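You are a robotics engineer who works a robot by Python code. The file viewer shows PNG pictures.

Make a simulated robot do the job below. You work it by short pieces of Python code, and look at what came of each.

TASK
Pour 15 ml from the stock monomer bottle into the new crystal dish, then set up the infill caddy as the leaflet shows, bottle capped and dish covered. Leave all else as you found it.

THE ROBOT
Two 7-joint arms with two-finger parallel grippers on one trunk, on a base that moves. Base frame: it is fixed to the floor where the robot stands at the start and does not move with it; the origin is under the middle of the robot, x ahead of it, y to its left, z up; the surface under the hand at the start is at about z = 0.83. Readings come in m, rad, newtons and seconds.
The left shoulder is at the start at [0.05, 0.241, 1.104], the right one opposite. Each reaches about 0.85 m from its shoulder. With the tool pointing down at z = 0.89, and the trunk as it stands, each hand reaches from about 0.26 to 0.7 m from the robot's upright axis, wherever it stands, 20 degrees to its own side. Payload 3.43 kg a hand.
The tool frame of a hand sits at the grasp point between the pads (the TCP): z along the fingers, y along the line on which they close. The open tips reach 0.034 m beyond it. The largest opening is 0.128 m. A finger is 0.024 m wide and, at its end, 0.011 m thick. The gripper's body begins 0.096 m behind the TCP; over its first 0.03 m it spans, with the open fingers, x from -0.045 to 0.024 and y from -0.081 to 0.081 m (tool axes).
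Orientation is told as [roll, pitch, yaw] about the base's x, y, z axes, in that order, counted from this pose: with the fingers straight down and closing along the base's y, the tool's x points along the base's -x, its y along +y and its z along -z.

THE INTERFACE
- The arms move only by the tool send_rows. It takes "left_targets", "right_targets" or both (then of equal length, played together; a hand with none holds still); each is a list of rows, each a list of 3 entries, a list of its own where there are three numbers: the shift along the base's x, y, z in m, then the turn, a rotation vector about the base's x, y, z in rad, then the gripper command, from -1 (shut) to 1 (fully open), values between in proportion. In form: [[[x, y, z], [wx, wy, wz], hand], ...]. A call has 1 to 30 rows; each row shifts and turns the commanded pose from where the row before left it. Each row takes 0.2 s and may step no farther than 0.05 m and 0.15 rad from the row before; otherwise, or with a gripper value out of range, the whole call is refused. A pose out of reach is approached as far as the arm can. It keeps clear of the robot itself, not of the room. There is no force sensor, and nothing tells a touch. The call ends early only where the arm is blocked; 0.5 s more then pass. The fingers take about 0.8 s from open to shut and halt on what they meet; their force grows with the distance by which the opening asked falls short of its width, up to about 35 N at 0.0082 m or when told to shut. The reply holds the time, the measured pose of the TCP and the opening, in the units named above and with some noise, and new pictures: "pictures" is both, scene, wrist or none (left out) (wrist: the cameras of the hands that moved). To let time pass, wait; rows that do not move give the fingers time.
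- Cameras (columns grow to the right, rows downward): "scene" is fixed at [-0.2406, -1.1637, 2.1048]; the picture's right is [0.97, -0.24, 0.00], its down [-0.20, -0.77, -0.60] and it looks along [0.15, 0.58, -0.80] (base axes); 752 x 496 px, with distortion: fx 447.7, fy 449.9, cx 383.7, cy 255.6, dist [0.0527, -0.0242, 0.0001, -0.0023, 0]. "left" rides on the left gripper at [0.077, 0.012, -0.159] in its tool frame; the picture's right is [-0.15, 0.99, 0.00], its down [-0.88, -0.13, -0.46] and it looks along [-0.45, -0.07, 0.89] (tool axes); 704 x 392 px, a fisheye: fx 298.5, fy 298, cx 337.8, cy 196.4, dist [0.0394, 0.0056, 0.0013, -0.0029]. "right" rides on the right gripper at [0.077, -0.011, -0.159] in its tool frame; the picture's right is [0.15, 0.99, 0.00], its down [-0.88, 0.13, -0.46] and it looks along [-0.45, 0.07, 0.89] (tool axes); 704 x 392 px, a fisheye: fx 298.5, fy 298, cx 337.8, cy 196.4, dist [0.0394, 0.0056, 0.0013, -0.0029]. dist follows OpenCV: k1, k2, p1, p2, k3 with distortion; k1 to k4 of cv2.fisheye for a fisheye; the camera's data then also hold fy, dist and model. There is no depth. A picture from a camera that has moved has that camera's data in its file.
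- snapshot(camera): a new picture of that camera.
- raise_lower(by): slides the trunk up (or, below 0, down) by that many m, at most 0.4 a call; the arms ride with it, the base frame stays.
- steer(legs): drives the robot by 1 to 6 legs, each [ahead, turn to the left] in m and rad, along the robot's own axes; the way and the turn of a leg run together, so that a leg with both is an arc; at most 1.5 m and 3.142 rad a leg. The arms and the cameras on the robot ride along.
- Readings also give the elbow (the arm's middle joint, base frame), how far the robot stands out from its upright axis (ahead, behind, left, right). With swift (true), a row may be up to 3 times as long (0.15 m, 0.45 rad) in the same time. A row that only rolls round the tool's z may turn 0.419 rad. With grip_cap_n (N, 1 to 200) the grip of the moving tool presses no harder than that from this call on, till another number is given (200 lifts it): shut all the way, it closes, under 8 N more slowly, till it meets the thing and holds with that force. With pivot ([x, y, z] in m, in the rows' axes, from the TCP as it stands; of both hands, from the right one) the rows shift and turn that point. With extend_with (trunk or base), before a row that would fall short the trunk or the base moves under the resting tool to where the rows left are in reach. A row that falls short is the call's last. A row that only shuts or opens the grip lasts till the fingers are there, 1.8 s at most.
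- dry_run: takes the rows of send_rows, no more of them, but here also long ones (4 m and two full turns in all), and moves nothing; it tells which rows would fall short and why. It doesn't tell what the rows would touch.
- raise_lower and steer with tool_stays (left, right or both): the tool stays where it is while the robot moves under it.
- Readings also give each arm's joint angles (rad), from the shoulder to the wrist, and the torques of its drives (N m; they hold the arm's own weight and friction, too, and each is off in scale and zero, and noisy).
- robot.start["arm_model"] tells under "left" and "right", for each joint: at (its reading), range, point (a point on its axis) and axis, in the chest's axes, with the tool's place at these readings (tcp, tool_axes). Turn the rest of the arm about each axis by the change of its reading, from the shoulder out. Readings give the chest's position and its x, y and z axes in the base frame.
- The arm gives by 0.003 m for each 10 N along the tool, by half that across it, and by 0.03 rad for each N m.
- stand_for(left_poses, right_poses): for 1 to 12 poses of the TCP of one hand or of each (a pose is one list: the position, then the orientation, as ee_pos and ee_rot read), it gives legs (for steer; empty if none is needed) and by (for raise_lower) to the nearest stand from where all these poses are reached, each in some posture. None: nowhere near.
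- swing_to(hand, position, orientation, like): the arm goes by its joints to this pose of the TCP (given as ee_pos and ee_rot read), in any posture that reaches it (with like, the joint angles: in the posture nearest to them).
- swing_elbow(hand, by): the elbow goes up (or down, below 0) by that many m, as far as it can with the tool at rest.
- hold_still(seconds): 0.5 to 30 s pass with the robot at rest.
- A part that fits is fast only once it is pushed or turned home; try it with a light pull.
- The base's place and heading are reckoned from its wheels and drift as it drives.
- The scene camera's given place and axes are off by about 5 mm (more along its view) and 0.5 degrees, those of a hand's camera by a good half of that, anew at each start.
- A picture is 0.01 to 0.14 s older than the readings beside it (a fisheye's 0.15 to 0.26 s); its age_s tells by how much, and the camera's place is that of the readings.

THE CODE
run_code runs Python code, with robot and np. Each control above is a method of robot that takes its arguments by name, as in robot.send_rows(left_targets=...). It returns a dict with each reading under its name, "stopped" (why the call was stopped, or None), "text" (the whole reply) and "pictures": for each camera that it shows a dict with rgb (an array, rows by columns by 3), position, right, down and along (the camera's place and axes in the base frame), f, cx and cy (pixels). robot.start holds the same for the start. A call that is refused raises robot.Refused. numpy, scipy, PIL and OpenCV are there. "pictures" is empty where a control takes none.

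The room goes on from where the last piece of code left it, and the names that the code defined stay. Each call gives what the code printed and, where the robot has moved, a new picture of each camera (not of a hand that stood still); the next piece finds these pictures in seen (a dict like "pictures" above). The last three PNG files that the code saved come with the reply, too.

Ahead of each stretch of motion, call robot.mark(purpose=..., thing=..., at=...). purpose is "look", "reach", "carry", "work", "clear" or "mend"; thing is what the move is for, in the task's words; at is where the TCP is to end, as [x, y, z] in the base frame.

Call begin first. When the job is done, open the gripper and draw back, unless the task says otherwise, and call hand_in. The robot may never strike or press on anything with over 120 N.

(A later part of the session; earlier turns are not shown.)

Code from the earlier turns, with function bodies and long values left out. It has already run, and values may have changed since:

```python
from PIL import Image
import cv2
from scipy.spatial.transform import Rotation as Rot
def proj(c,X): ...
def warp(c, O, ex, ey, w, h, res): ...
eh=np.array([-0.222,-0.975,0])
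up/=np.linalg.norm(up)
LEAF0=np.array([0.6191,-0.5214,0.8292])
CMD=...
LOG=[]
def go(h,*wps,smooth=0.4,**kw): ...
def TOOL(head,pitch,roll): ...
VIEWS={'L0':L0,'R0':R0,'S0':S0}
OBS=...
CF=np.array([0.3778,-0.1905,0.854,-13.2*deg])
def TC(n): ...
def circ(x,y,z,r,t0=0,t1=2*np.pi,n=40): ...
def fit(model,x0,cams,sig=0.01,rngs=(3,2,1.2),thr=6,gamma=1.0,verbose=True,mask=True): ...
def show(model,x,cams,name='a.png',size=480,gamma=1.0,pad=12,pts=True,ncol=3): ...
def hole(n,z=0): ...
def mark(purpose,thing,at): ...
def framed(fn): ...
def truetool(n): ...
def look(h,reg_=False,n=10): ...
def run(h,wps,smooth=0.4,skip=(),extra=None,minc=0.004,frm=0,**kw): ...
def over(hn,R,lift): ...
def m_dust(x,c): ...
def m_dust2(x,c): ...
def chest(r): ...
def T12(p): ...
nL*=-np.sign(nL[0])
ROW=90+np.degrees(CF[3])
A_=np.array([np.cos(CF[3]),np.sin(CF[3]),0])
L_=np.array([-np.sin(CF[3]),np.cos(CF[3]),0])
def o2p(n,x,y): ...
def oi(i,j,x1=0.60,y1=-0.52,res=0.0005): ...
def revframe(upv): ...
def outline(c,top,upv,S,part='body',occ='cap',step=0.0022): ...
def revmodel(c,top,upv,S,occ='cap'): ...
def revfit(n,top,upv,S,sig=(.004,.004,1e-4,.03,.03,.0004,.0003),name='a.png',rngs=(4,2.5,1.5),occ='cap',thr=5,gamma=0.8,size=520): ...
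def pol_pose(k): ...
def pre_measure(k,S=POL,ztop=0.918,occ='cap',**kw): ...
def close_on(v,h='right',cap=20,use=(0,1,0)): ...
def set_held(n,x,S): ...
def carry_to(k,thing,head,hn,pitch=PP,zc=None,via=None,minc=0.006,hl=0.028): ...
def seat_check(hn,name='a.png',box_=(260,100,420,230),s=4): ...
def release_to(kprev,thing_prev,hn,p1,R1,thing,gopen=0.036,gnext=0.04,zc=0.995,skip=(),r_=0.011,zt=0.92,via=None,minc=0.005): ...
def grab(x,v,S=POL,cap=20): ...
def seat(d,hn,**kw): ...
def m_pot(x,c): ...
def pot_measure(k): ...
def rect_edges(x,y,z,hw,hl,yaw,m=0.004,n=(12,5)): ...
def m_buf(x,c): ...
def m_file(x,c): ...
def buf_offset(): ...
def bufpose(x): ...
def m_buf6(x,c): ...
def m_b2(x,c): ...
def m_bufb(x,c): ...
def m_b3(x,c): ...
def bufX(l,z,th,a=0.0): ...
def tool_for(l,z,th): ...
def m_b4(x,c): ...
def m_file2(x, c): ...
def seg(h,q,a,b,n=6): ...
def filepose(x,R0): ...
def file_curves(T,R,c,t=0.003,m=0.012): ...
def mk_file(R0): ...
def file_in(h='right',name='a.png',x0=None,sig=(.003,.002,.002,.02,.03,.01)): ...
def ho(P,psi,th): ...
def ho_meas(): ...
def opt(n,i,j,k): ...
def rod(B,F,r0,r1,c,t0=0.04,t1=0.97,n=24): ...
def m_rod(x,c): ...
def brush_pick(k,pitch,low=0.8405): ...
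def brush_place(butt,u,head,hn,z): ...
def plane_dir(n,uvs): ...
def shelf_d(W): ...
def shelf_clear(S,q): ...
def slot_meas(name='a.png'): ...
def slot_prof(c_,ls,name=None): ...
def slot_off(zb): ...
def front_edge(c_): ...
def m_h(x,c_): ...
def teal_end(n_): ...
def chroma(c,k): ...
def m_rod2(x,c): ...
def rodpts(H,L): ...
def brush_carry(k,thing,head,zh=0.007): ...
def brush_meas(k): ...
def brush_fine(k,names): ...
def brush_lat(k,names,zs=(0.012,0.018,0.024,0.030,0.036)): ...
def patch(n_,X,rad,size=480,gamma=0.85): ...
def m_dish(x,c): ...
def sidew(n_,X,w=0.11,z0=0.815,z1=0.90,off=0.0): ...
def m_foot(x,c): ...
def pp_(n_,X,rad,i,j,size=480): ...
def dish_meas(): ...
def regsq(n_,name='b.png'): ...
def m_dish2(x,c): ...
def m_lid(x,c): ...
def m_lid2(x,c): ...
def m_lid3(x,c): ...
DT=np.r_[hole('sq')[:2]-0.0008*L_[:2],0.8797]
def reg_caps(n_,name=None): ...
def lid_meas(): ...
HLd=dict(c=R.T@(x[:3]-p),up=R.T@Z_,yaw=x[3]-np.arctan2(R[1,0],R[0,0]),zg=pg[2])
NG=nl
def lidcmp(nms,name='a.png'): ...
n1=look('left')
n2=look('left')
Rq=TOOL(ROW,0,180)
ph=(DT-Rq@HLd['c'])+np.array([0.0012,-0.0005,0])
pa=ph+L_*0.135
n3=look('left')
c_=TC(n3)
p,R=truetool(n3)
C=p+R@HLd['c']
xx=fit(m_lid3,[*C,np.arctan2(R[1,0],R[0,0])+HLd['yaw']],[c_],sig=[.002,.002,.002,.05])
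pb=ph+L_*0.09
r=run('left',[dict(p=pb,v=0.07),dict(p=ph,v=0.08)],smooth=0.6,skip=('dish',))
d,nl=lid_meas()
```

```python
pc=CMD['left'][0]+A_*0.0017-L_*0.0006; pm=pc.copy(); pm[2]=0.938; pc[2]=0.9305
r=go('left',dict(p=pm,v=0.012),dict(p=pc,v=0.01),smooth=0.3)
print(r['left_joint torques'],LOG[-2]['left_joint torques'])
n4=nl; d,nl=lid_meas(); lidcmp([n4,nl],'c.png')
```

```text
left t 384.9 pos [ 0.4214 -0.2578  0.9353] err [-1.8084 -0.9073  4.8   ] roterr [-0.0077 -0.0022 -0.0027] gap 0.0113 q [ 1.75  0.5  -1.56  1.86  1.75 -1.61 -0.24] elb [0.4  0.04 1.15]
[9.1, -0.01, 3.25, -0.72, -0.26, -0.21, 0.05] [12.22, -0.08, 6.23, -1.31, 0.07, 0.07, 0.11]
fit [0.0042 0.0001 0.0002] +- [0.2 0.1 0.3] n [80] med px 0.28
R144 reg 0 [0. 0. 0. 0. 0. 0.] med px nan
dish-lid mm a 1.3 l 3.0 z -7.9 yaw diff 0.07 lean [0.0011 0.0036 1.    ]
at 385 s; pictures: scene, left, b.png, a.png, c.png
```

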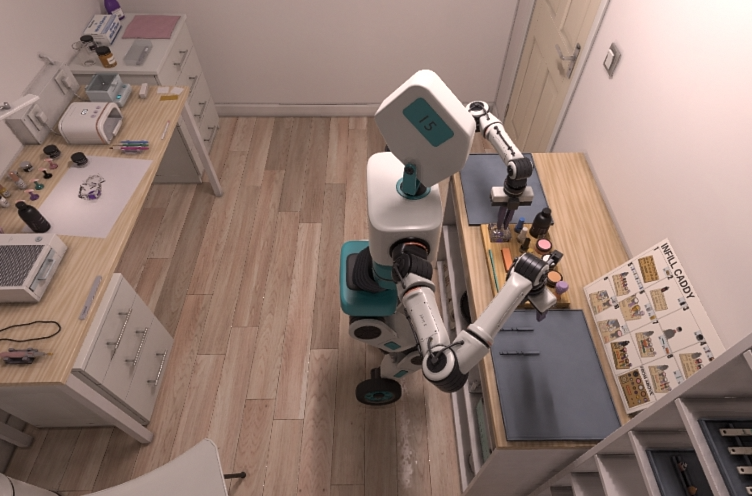

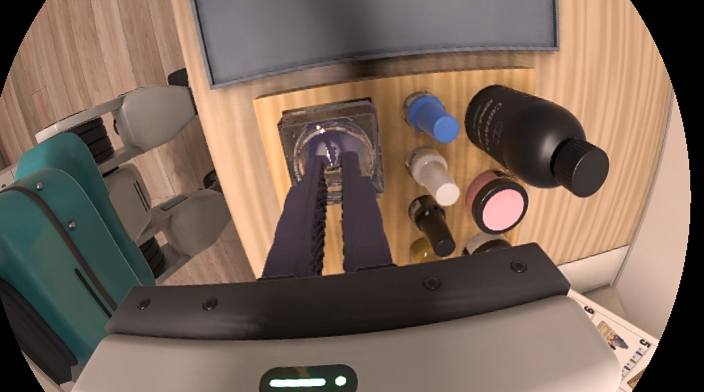

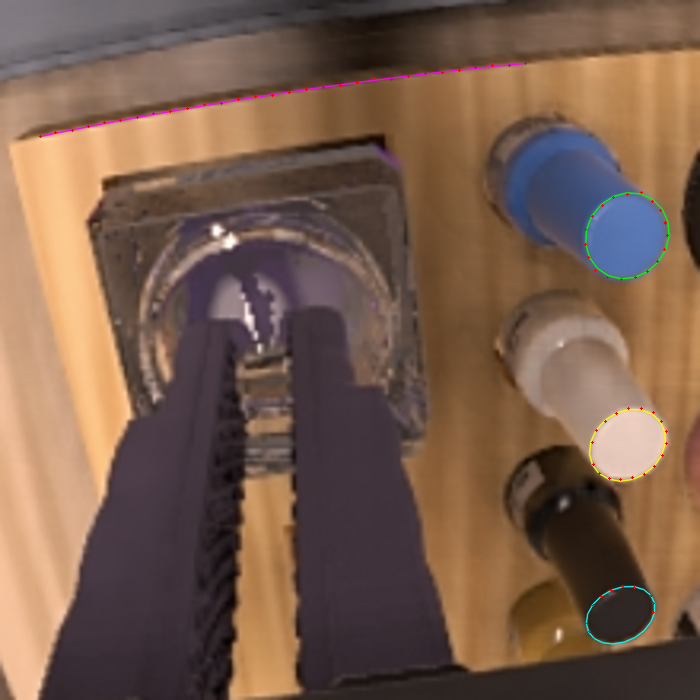

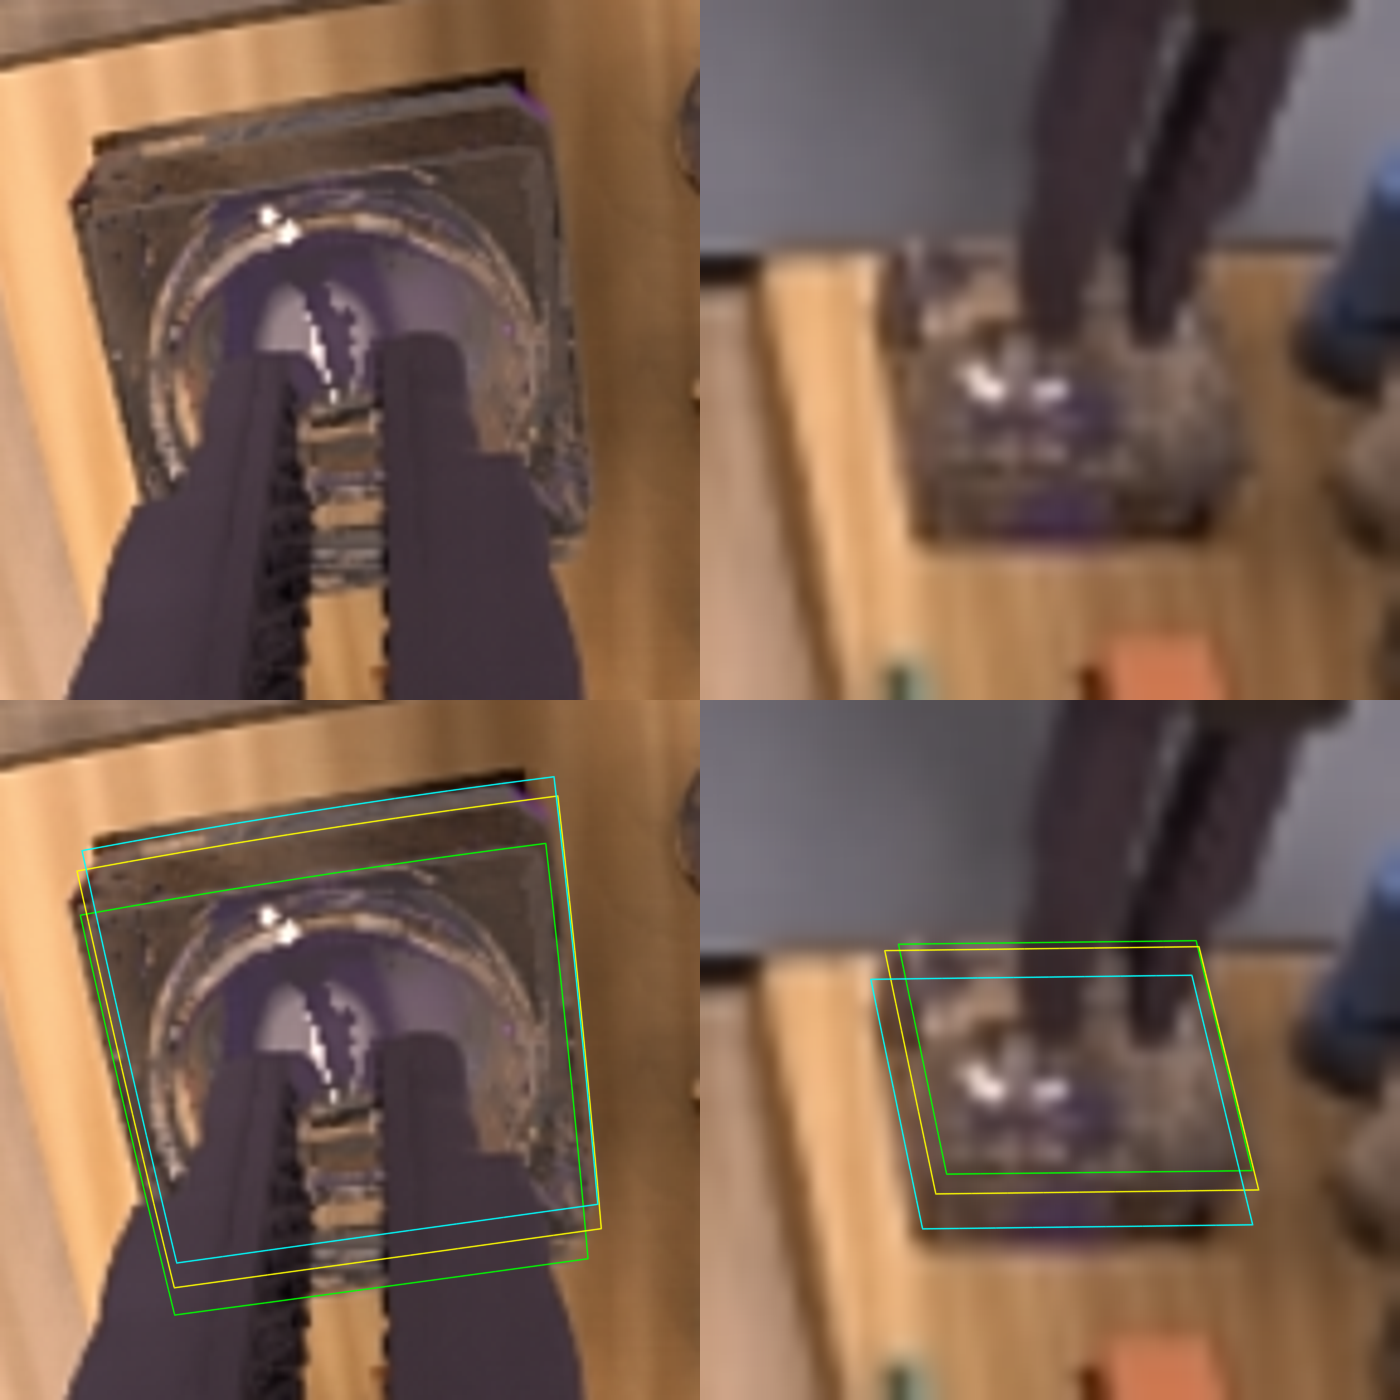

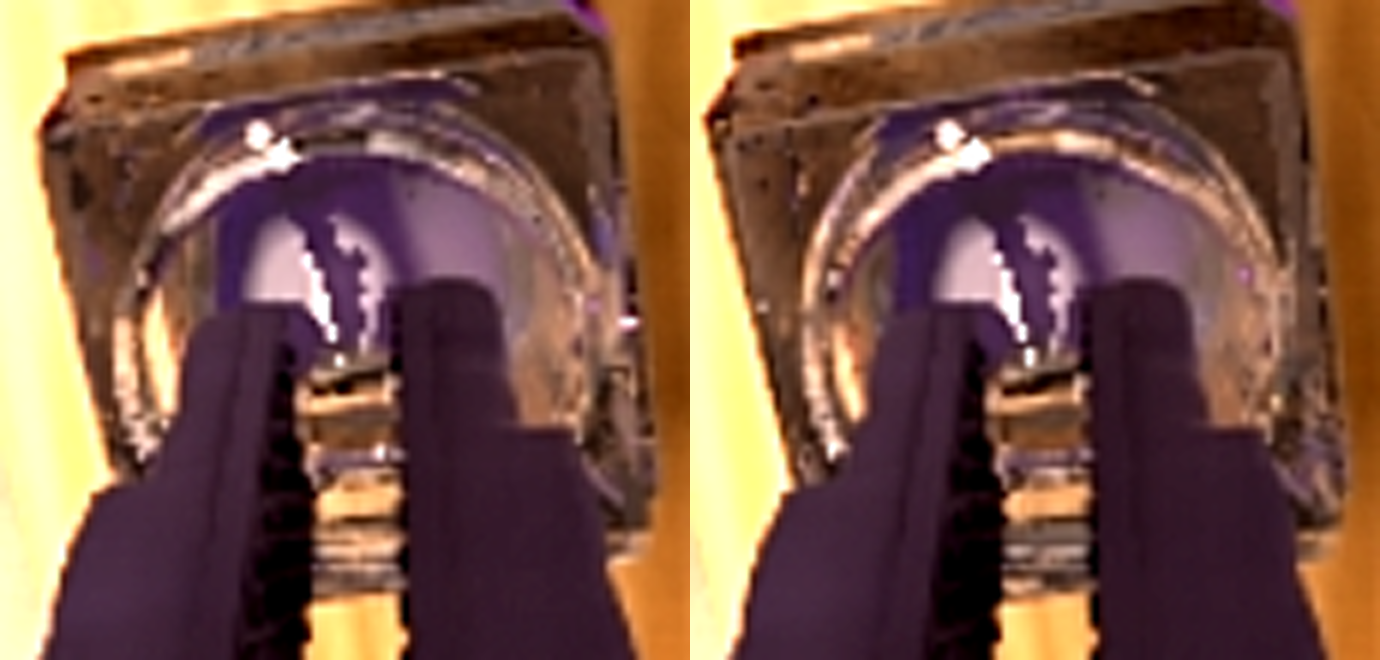

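```python
c_=TC(nl); p,R=truetool(nl); C=p+R@HLd['c']
def m_d(x,c): return [circ(x[0],x[1],C[2]-0.008,x[2],n=60)]
xd=fit(m_d,[DT[0],DT[1],0.030],[c_],sig=[.002,.002,.0005],rngs=(2,1.2)); dd=xd[:2]-C[:2]; print('opening - lid: a %.1f l %.1f'%(dd@A_[:2]*1e3,dd@L_[:2]*1e3))
show(m_d,xd,[c_],'a.png',size=1000,pad=22)
xx=fit(m_lid3,[*C,np.arctan2(R[1,0],R[0,0])+HLd['yaw']],[c_],sig=[.002,.002,.0005,.05],rngs=(1.5,1.2)); print(R.T@(xx[:3]-p))
```

```text
fit [ 0.4194 -0.2548  0.0298] +- [0.2 0.2 0.2] n [33] med px 0.36
opening - lid: a -0.1 l 3.2
fit [ 0.4192 -0.2567  0.8935  1.3282] +- [0.1 0.2 0.8 6.3] n [46] med px 0.35
[0.0014 0.0004 0.0401]
at 385 s; pictures: a.png
```

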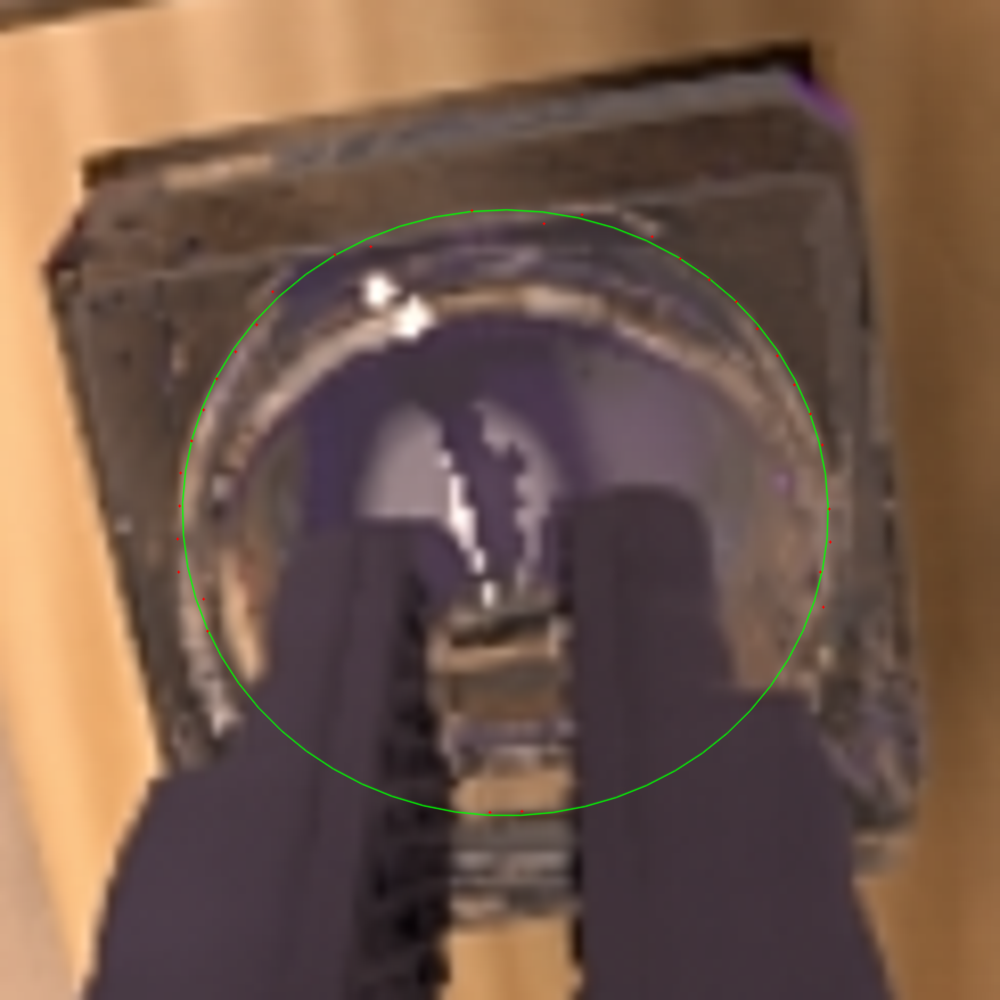

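```python
def open_off(n_,dz,name=None,l0=0.001):
    c_=TC(n_); p,R=truetool(n_); C=p+R@HLd['c']
    def m_d(x,c): return [circ(x[0],x[1],C[2]-dz,x[2],n=60)]
    x0=C+L_*l0
    xd=fit(m_d,[x0[0],x0[1],0.030],[c_],sig=[.002,.002,.0003],rngs=(2,1.2)); dd=xd[:2]-C[:2]; print('opening - lid: a %.1f l %.1f'%(dd@A_[:2]*1e3,dd@L_[:2]*1e3))
    if name: show(m_d,xd,[c_],name,size=900,pad=22)
    return np.r_[dd,0]
open_off(n4,0.0155,'a.png',0.001)
# pocket's far corners as a check, same pixels in both pictures
for n_,dz in((n4,0.0155),(nl,0.008)):
    c_=TC(n_); p,R=truetool(n_); C=p+R@HLd['c']; zc=C[2]-dz-(0.8797-0.859)
    def m_e(x,c): return [np.array([C[0],C[1],zc])+L_*x[0]+A_*np.linspace(-0.03,0.03,30)[:,None]]
    x0=(hole('sq')-C)@L_+0.0499
    xe=fit(m_e,[x0],[c_],sig=[.004],rngs=(3,1.5)); print(n_,'caddy edge - lid l: %.1f'%(xe[0]*1e3), 'expected 50.7 when centred')
```

```text
fit [ 0.4193 -0.2543  0.0297] +- [0.1 0.2 0.1] n [32] med px 0.20
opening - lid: a 0.4 l -0.1
fit [0.0501] +- [0.1] n [30] med px 0.16
L141 caddy edge - lid l: 50.1 expected 50.7 when centred
fit [0.0537] +- [0.1] n [30] med px 0.16
L143 caddy edge - lid l: 53.7 expected 50.7 when centred
at 385 s; pictures: a.png
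```

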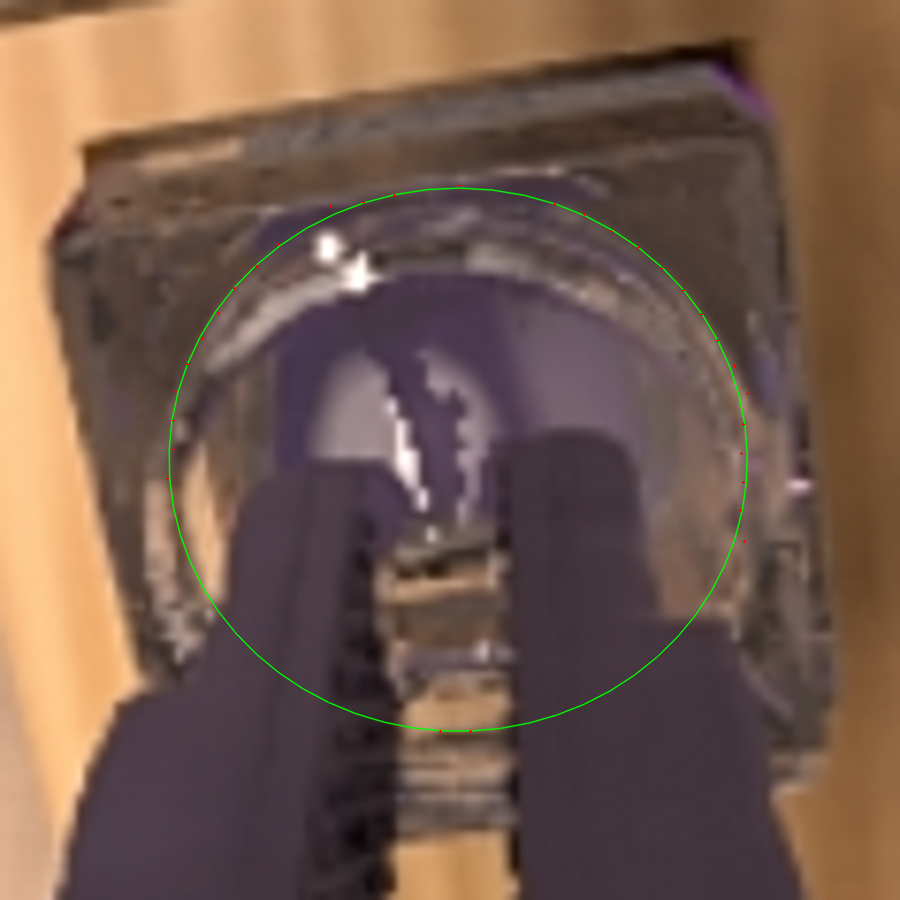

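```python
p0=CMD['left'][0].copy(); p1=p0.copy(); p1[2]=0.9355; p2=p1+L_*0.0027-A_*0.0005; 
r=go('left',dict(p=p1,v=0.015),dict(p=p2,v=0.008),smooth=0.2)
print(r['left_joint torques'])
n5=look('left'); reg_caps(n5); p,R=truetool(n5); C=p+R@HLd['c']; print('z',C[2]-DT[2], (DT-C)@A_,(DT-C)@L_)
dd=open_off(n5,0.008,'a.png',0.001)
```

```text
left t 386.1 pos [ 0.4224 -0.255   0.9371] err [-0.9577 -0.8491  1.6   ] roterr [-0.0024 -0.0015 -0.0037] gap 0.0113 q [ 1.75  0.5  -1.56  1.86  1.75 -1.62 -0.24] elb [0.4  0.04 1.15]
[13.12, -0.05, 6.32, -1.22, 0.18, -0.11, 0.04]
fit [0.0021 0.0017 0.0011] +- [0.2 0.1 0.3] n [79] med px 0.26
z 0.009438422754075804 0.0012668151946416018 0.0008579485722464758
fit [ 0.4194 -0.255   0.03  ] +- [0.2 0.3 0.2] n [29] med px 0.33
opening - lid: a -0.1 l 1.0
at 386 s; pictures: scene, a.png
```

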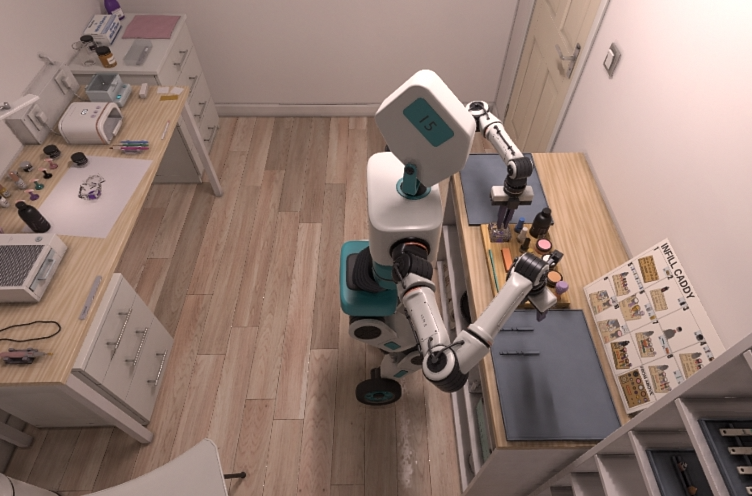

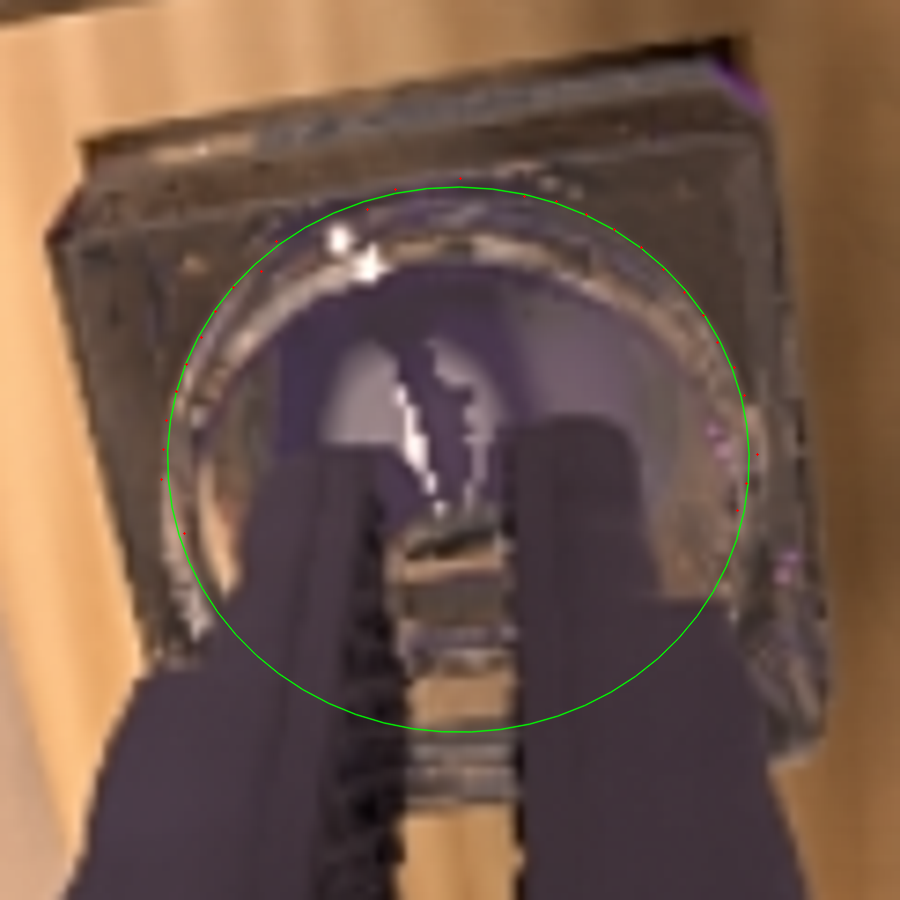

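```python
p1=CMD['left'][0]+L_*0.0015; p2=p1.copy(); p2[2]=0.9315
r=go('left',dict(p=p1,v=0.008),dict(p=p2,v=0.008),smooth=0.2)
print(r['left_joint torques'])
n6=look('left'); reg_caps(n6); p,R=truetool(n6); C=p+R@HLd['c']; print('z',C[2]-DT[2], (DT-C)@A_,(DT-C)@L_)
dd=open_off(n6,max(C[2]-DT[2]-0.001,0.003),'a.png',0.0)
```

```text
left t 387.1 pos [ 0.4215 -0.2524  0.9356] err [-2.2106  0.293   4.1   ] roterr [-0.0024 -0.0015 -0.0037] gap 0.0113 q [ 1.75  0.51 -1.56  1.87  1.75 -1.62 -0.24] elb [0.4  0.05 1.15]
[9.71, -1.12, 4.03, -1.09, -0.02, 0.22, 0.09]
fit [0.0015 0.0001 0.0004] +- [0.2 0.1 0.3] n [75] med px 0.25
z 0.008130717045563118 0.002255864134534655 -0.002192511728036874
fit [ 0.4188 -0.2535  0.0298] +- [0.2 0.2 0.2] n [19] med px 0.29
opening - lid: a -0.1 l -0.8
at 387 s; pictures: scene, a.png
```

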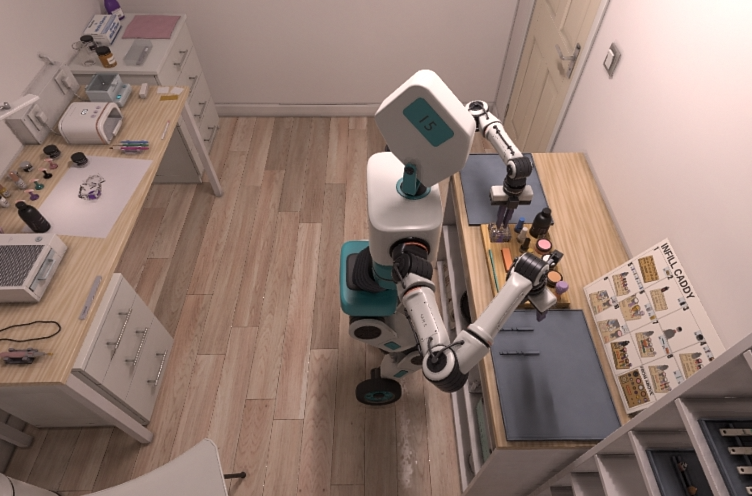

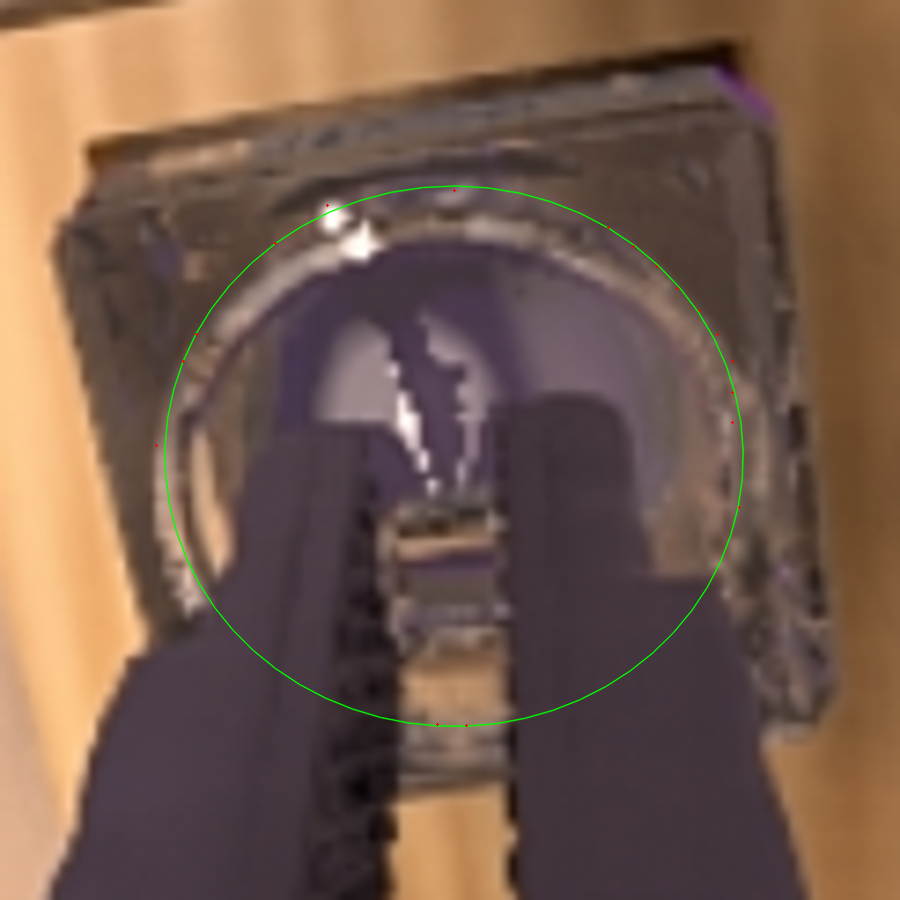

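```python
LID0=np.array([0.6468,0.003,0.847])
out=[]
for k,c in VIEWS.items():
    try:
        c_=TC(k)
    except Exception as e: continue
    if c_['cam']=='scene': continue
    d_=LID0-c_['position']; dist=np.linalg.norm(d_)
    if d_@c_['along']<=0: continue
    uv=proj(c_,LID0)[0]
    if 20<uv[0]<684 and 20<uv[1]<372 and dist<0.55: out.append((k,round(dist,3),round(np.degrees(np.arcsin(-d_[2]/dist))),uv.round(),c.get('stand')))
for o in out: print(o)
Image.fromarray(np.clip(VIEWS['R144']['rgb'],0,255).astype(np.uint8)).resize((1408,784),Image.BICUBIC).save('b.png')
import os; print(os.getcwd(), os.listdir('.'))
```

```text
('L1', np.float64(0.514), 51, array([300., 254.]), 1)
('R1', np.float64(0.527), 40, array([437., 298.]), 1)
('L3', np.float64(0.514), 51, array([299., 254.]), 1)
('R4', np.float64(0.29), 63, array([200., 215.]), 1)
('R5', np.float64(0.242), 54, array([172., 262.]), 1)
('L7', np.float64(0.464), 53, array([373., 173.]), 1)
('L8', np.float64(0.377), 50, array([404., 169.]), 1)
('L9', np.float64(0.306), 39, array([408., 106.]), 1)
('L13', np.float64(0.375), 38, array([ 79., 351.]), 1)
('L14', np.float64(0.353), 33, array([ 53., 344.]), 1)
('L15', np.float64(0.353), 33, array([ 53., 344.]), 1)
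('R15', np.float64(0.455), 50, array([522.,  53.]), 1)
('L16', np.float64(0.354), 33, array([ 52., 345.]), 1)
('L17', np.float64(0.352), 33, array([ 51., 345.]), 1)
('L18', np.float64(0.352), 33, array([ 51., 344.]), 1)
('L19', np.float64(0.354), 33, array([ 52., 344.]), 1)
('L20', np.float64(0.353), 33, array([ 52., 344.]), 1)
('L21', np.float64(0.355), 33, array([ 54., 344.]), 1)
('L22', np.float64(0.353), 33, array([ 54., 344.]), 1)
('L23', np.float64(0.352), 33, array([ 52., 350.]), 1)
('L24', np.float64(0.353), 33, array([ 52., 344.]), 1)
('R34', np.float64(0.253), 62, array([426., 274.]), 1)
('R39', np.float64(0.362), 33, array([550., 143.]), 1)
('R40', np.float64(0.362), 33, array([549., 144.]), 1)
('L107', np.float64(0.342), 71, array([307.,  31.]), 2)
('L111', np.float64(0.342), 71, array([309.,  31.]), 2)
('L113', np.float64(0.342), 71, array([309.,  31.]), 2)
('L117', np.float64(0.342), 71, array([308.,  31.]), 2)
('L119', np.float64(0.342), 71, array([308.,  31.]), 2)
('L124', np.float64(0.407), 37, array([33., 62.]), 2)
('L127', np.float64(0.235), 71, array([335., 152.]), 2)
('L128', np.float64(0.222), 69, array([334., 161.]), 2)
('L129', np.float64(0.233), 70, array([333., 155.]), 2)
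('L132', np.float64(0.309), 83, array([336.,  70.]), 2)
('L133', np.float64(0.228), 76, array([339., 127.]), 2)
('L134', np.float64(0.228), 76, array([339., 127.]), 2)
('L135', np.float64(0.212), 74, array([339., 137.]), 2)
('L136', np.float64(0.211), 74, array([339., 136.]), 2)
('L137', np.float64(0.212), 74, array([341., 136.]), 2)
('L138', np.float64(0.219), 74, array([337., 134.]), 2)
('L139', np.float64(0.219), 74, array([338., 134.]), 2)
/workdir/runs/start0 ['now.json', '.link', '.new', 'a.png', '.mark', 'c.png', '.shown', 'printed.txt', 'pics', 'b.png']
at 387 s; pictures: b.png
```

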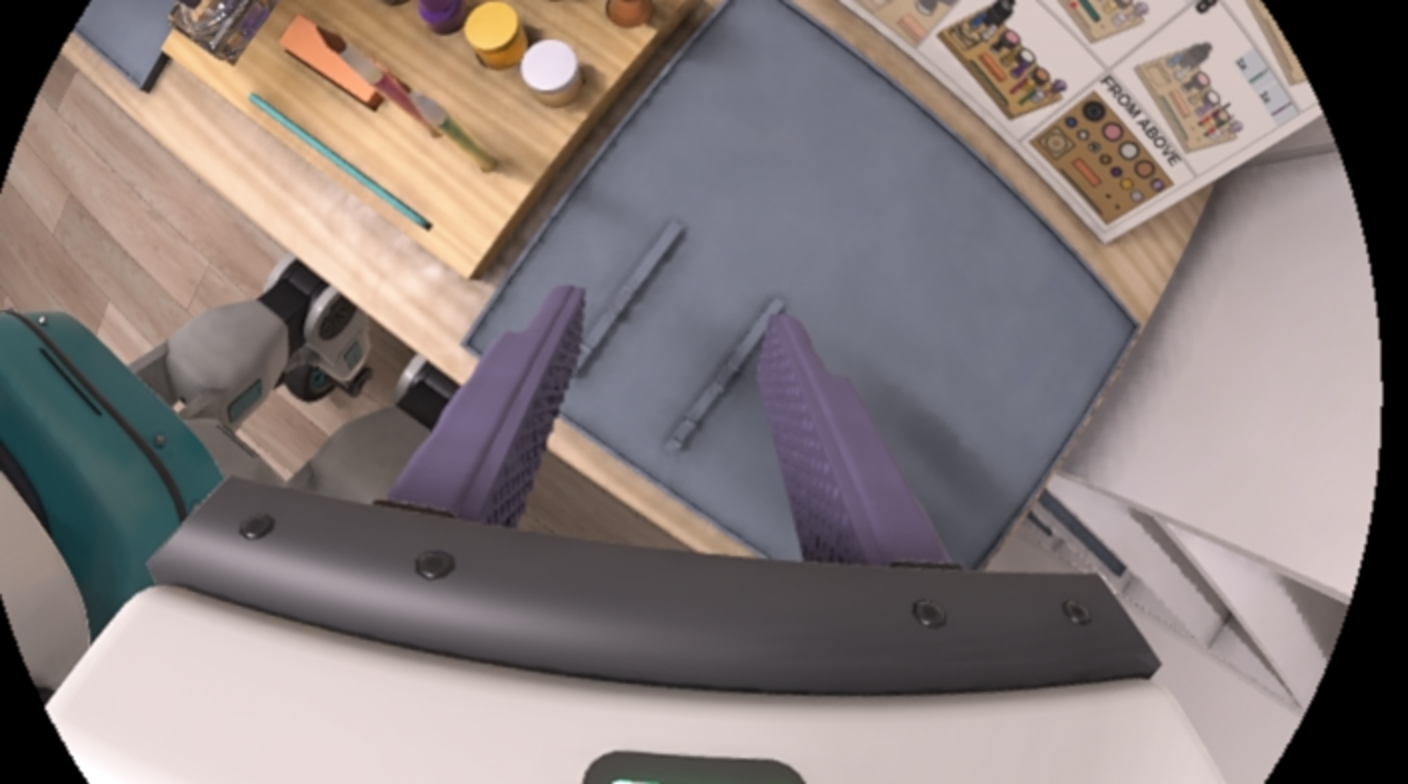

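```python
ims=[]
for k in ['R4','R5','L8','L9','R34','R39']:
    c_=TC(k); uv=proj(c_,LID0)[0]; hw=int(0.06/np.linalg.norm(LID0-c_['position'])*298*1.1)
    im=VIEWS[k]['rgb'][max(int(uv[1])-hw,0):int(uv[1])+hw,max(int(uv[0])-hw,0):int(uv[0])+hw].astype(float)
    lo,hi=np.percentile(im,1),np.percentile(im,97); im=np.clip((im-lo)/(hi-lo)*230,0,255).astype(np.uint8)
    im=cv2.resize(im,(600,600),interpolation=cv2.INTER_CUBIC); cv2.putText(im,k,(5,25),0,0.8,(255,255,0),2); ims.append(im)
Image.fromarray(np.vstack([np.hstack(ims[:3]),np.hstack(ims[3:])])).save('a.png')
for n_,dz in ((n4,0.0155),(nl,0.008),(n5,0.0085),(n6,0.008)):
    c_=TC(n_); p,R=truetool(n_); C=p+R@HLd['c']; zc=C[2]-dz-(0.8797-0.859)
    def m_e(x,c): return [np.array([C[0],C[1],zc])+L_*x[0]+A_*np.linspace(-0.03,0.03,30)[:,None]]
    x0=(hole('sq')-C)@L_+0.0499
    xe=fit(m_e,[x0],[c_],sig=[.004],rngs=(3,1.5),verbose=False); print(n_,'caddy edge - lid l: %.1f'%(xe[0]*1e3))
lidcmp([n4,nl,n5,n6],'c.png')
```

```text
L141 caddy edge - lid l: 50.1
L143 caddy edge - lid l: 53.7
L145 caddy edge - lid l: 51.6
L146 caddy edge - lid l: 48.5
at 387 s; pictures: a.png
```

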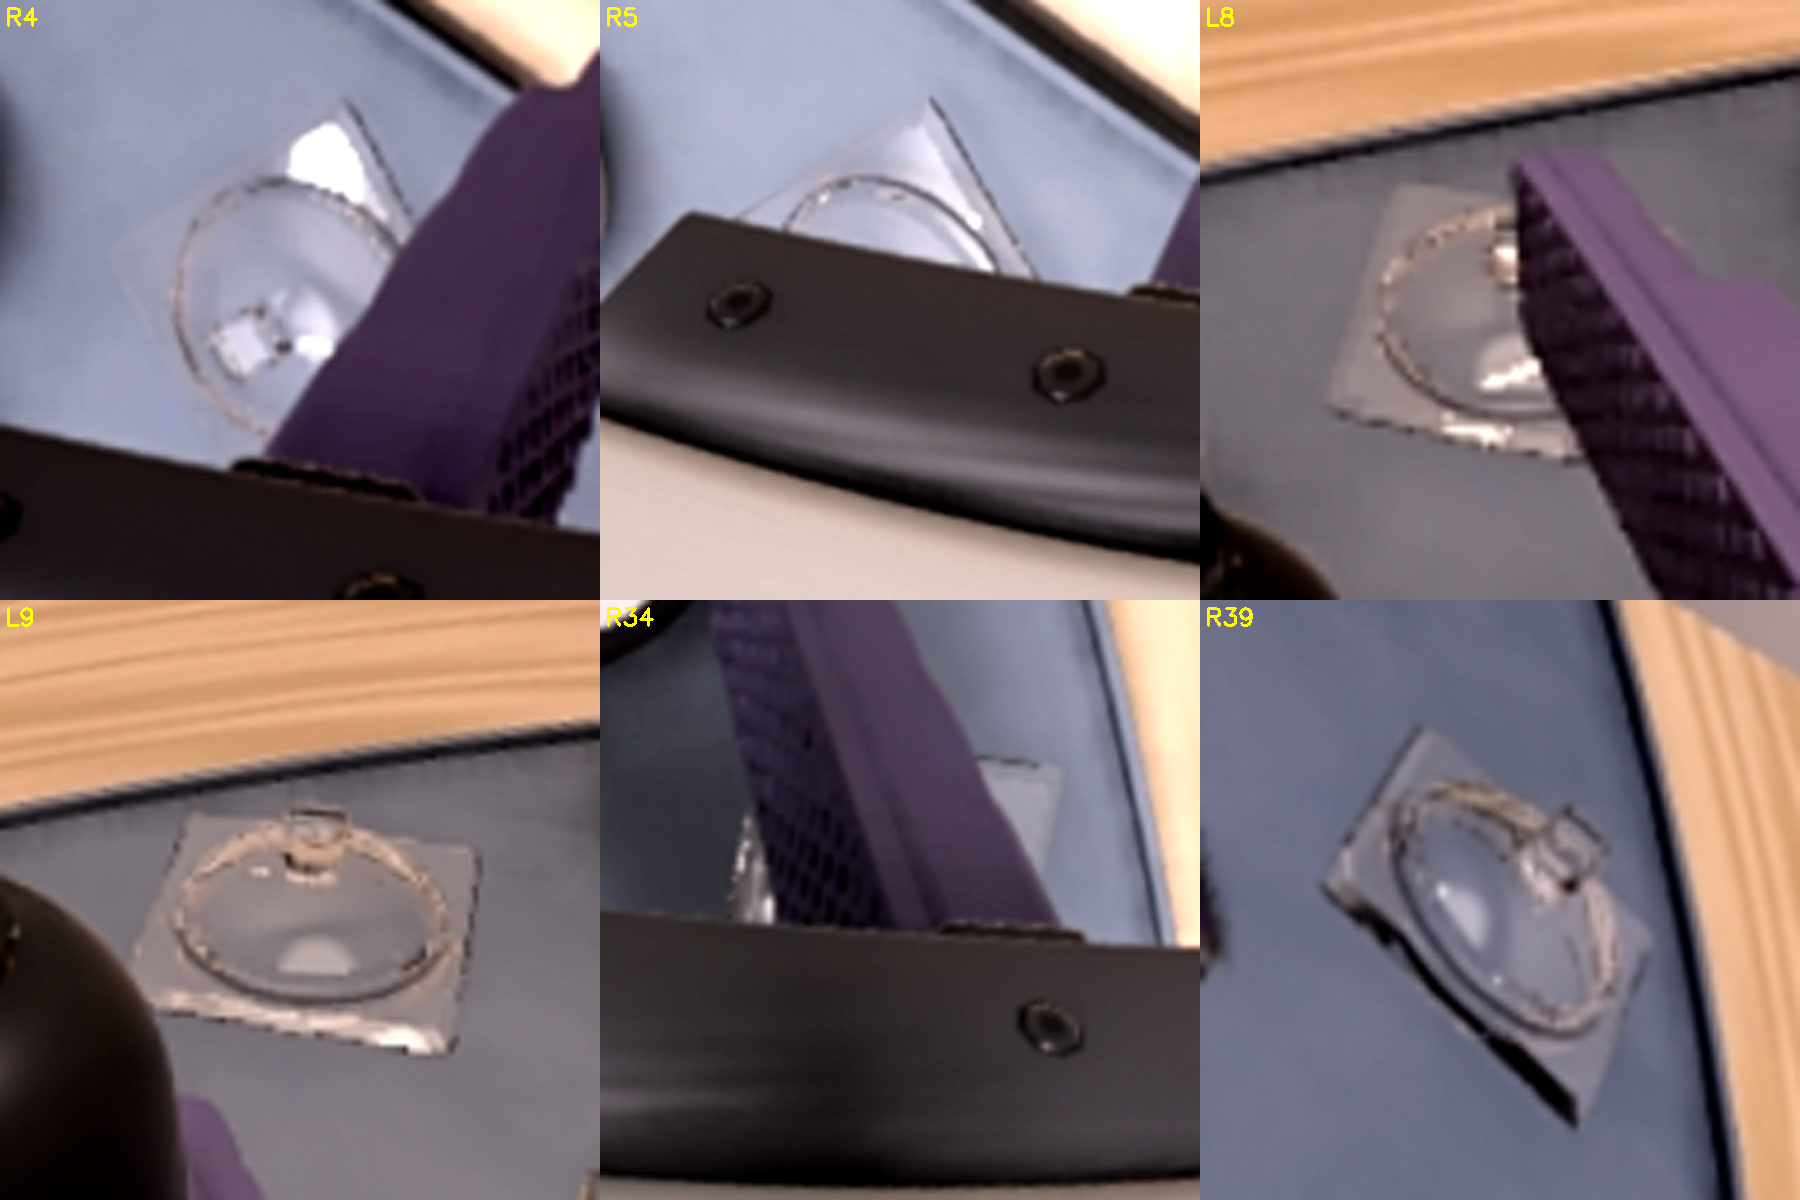

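```python
print(LEAF0,eh,up,nL)
cen=LEAF0+eh*0.21+up*0.15
o=[]
for k,c in VIEWS.items():
    try: c_=TC(k)
    except Exception: continue
    if c_['cam']=='scene': continue
    d_=cen-c_['position']; dist=np.linalg.norm(d_)
    if d_@c_['along']<=0: continue
    uv=proj(c_,cen)[0]
    if 20<uv[0]<684 and 10<uv[1]<260 and dist<0.5: o.append((round(dist,3),k,round(float(-d_@nL/dist),2),uv.round()))
for a in sorted(o,key=lambda a:a[0])[:20]: print(a)
```

```text
[ 0.6101 -0.5292  0.8292] [-0.2254 -0.9742  0.    ] [ 0.4845 -0.1121  0.8676] [-0.8453  0.1956  0.4973]
(np.float64(0.274), 'R3', 0.99, array([263., 121.]))
(np.float64(0.437), 'R43', 0.74, array([580.,  23.]))
at 387 s; pictures: none, as the robot has not moved
```

```python
c_=TC('R3'); im=warp(c_,LEAF0+up*0.32,eh,-up,0.44,0.33,0.00025); print(im.shape); Image.fromarray(np.clip(im,0,255).astype(np.uint8)).save('a.png')
```

```text
(1320, 1760, 3)
at 387 s; pictures: a.png
```

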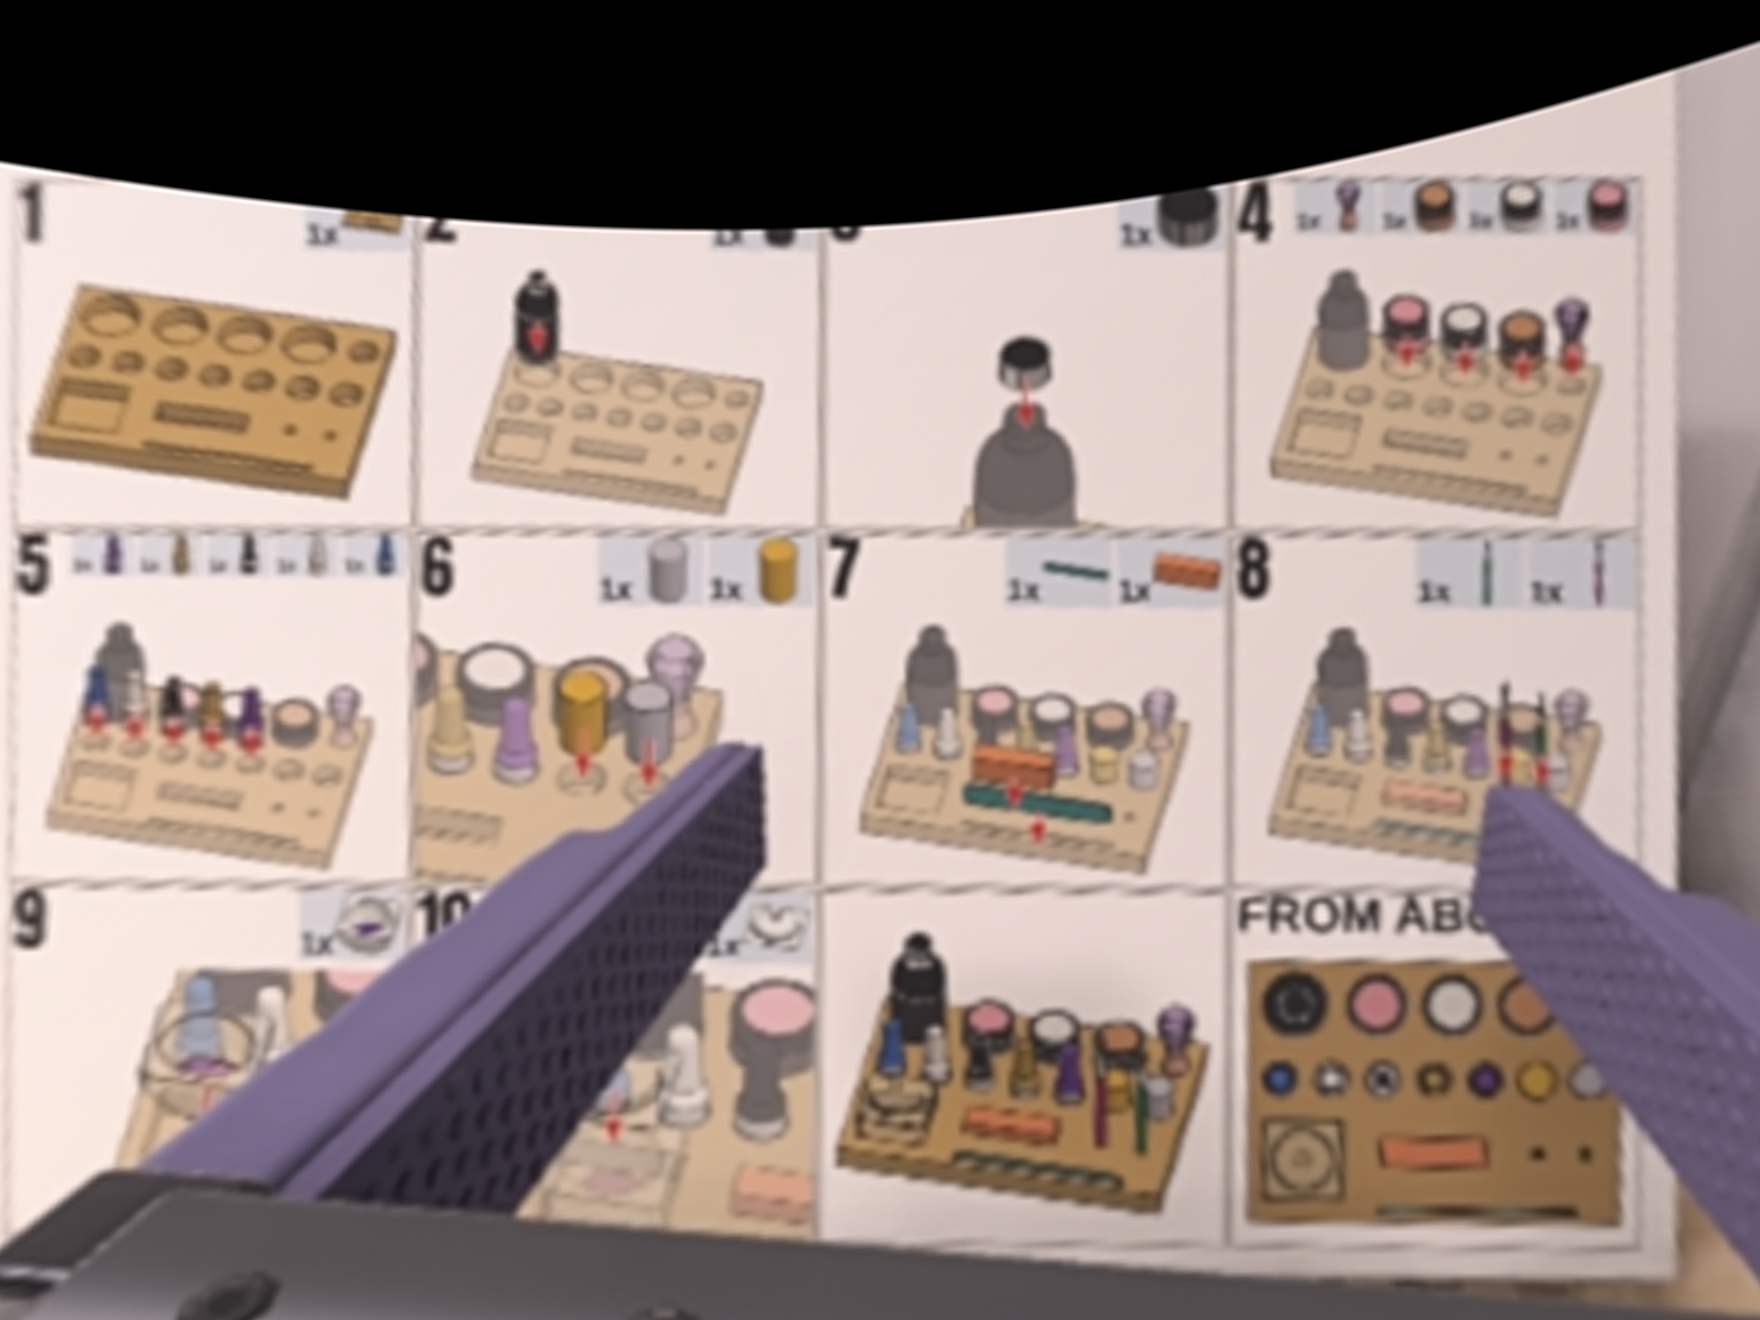

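```python
def bigview(k,X,rad,size=1000,curves=(),lo_hi=(1,97)):
    c_=TC(k); uv=proj(c_,X)[0]; hw=int(rad/np.linalg.norm(X-c_['position'])*298); x0,y0=int(uv[0])-hw,int(uv[1])-hw
    im=cv2.copyMakeBorder(VIEWS[k]['rgb'].astype(np.float32),100,100,100,100,cv2.BORDER_CONSTANT)[y0+100:y0+100+2*hw,x0+100:x0+100+2*hw]
    lo,hi=np.percentile(im,lo_hi[0]),np.percentile(im,lo_hi[1]); im=np.clip((im-lo)/(hi-lo)*230,0,255).astype(np.uint8)
    s=size/(2*hw); im=cv2.resize(im,(size,size),interpolation=cv2.INTER_CUBIC)
    cols=[(0,255,0),(255,255,0),(0,255,255),(255,0,255),(255,128,0)]
    for i,cu in enumerate(curves):
        q=(proj(c_,cu)-[x0,y0]+0.5)*s-0.5; cv2.polylines(im,[(q*16).astype(np.int32)],False,cols[i%5],1,cv2.LINE_AA,4)
    cv2.putText(im,k,(5,25),0,0.8,(255,255,0),2); bigview.inv=lambda q:(np.array(q,float)+0.5)/s-0.5+[x0,y0]
    return im
INV={}
ims=[]
for k in('L9','R39'):
    ims.append(bigview(k,LID0,0.055,1000,lo_hi=(2,90))); INV[k]=bigview.inv
Image.fromarray(np.hstack(ims)).save('a.png')
```

```text
at 387 s; pictures: a.png
```

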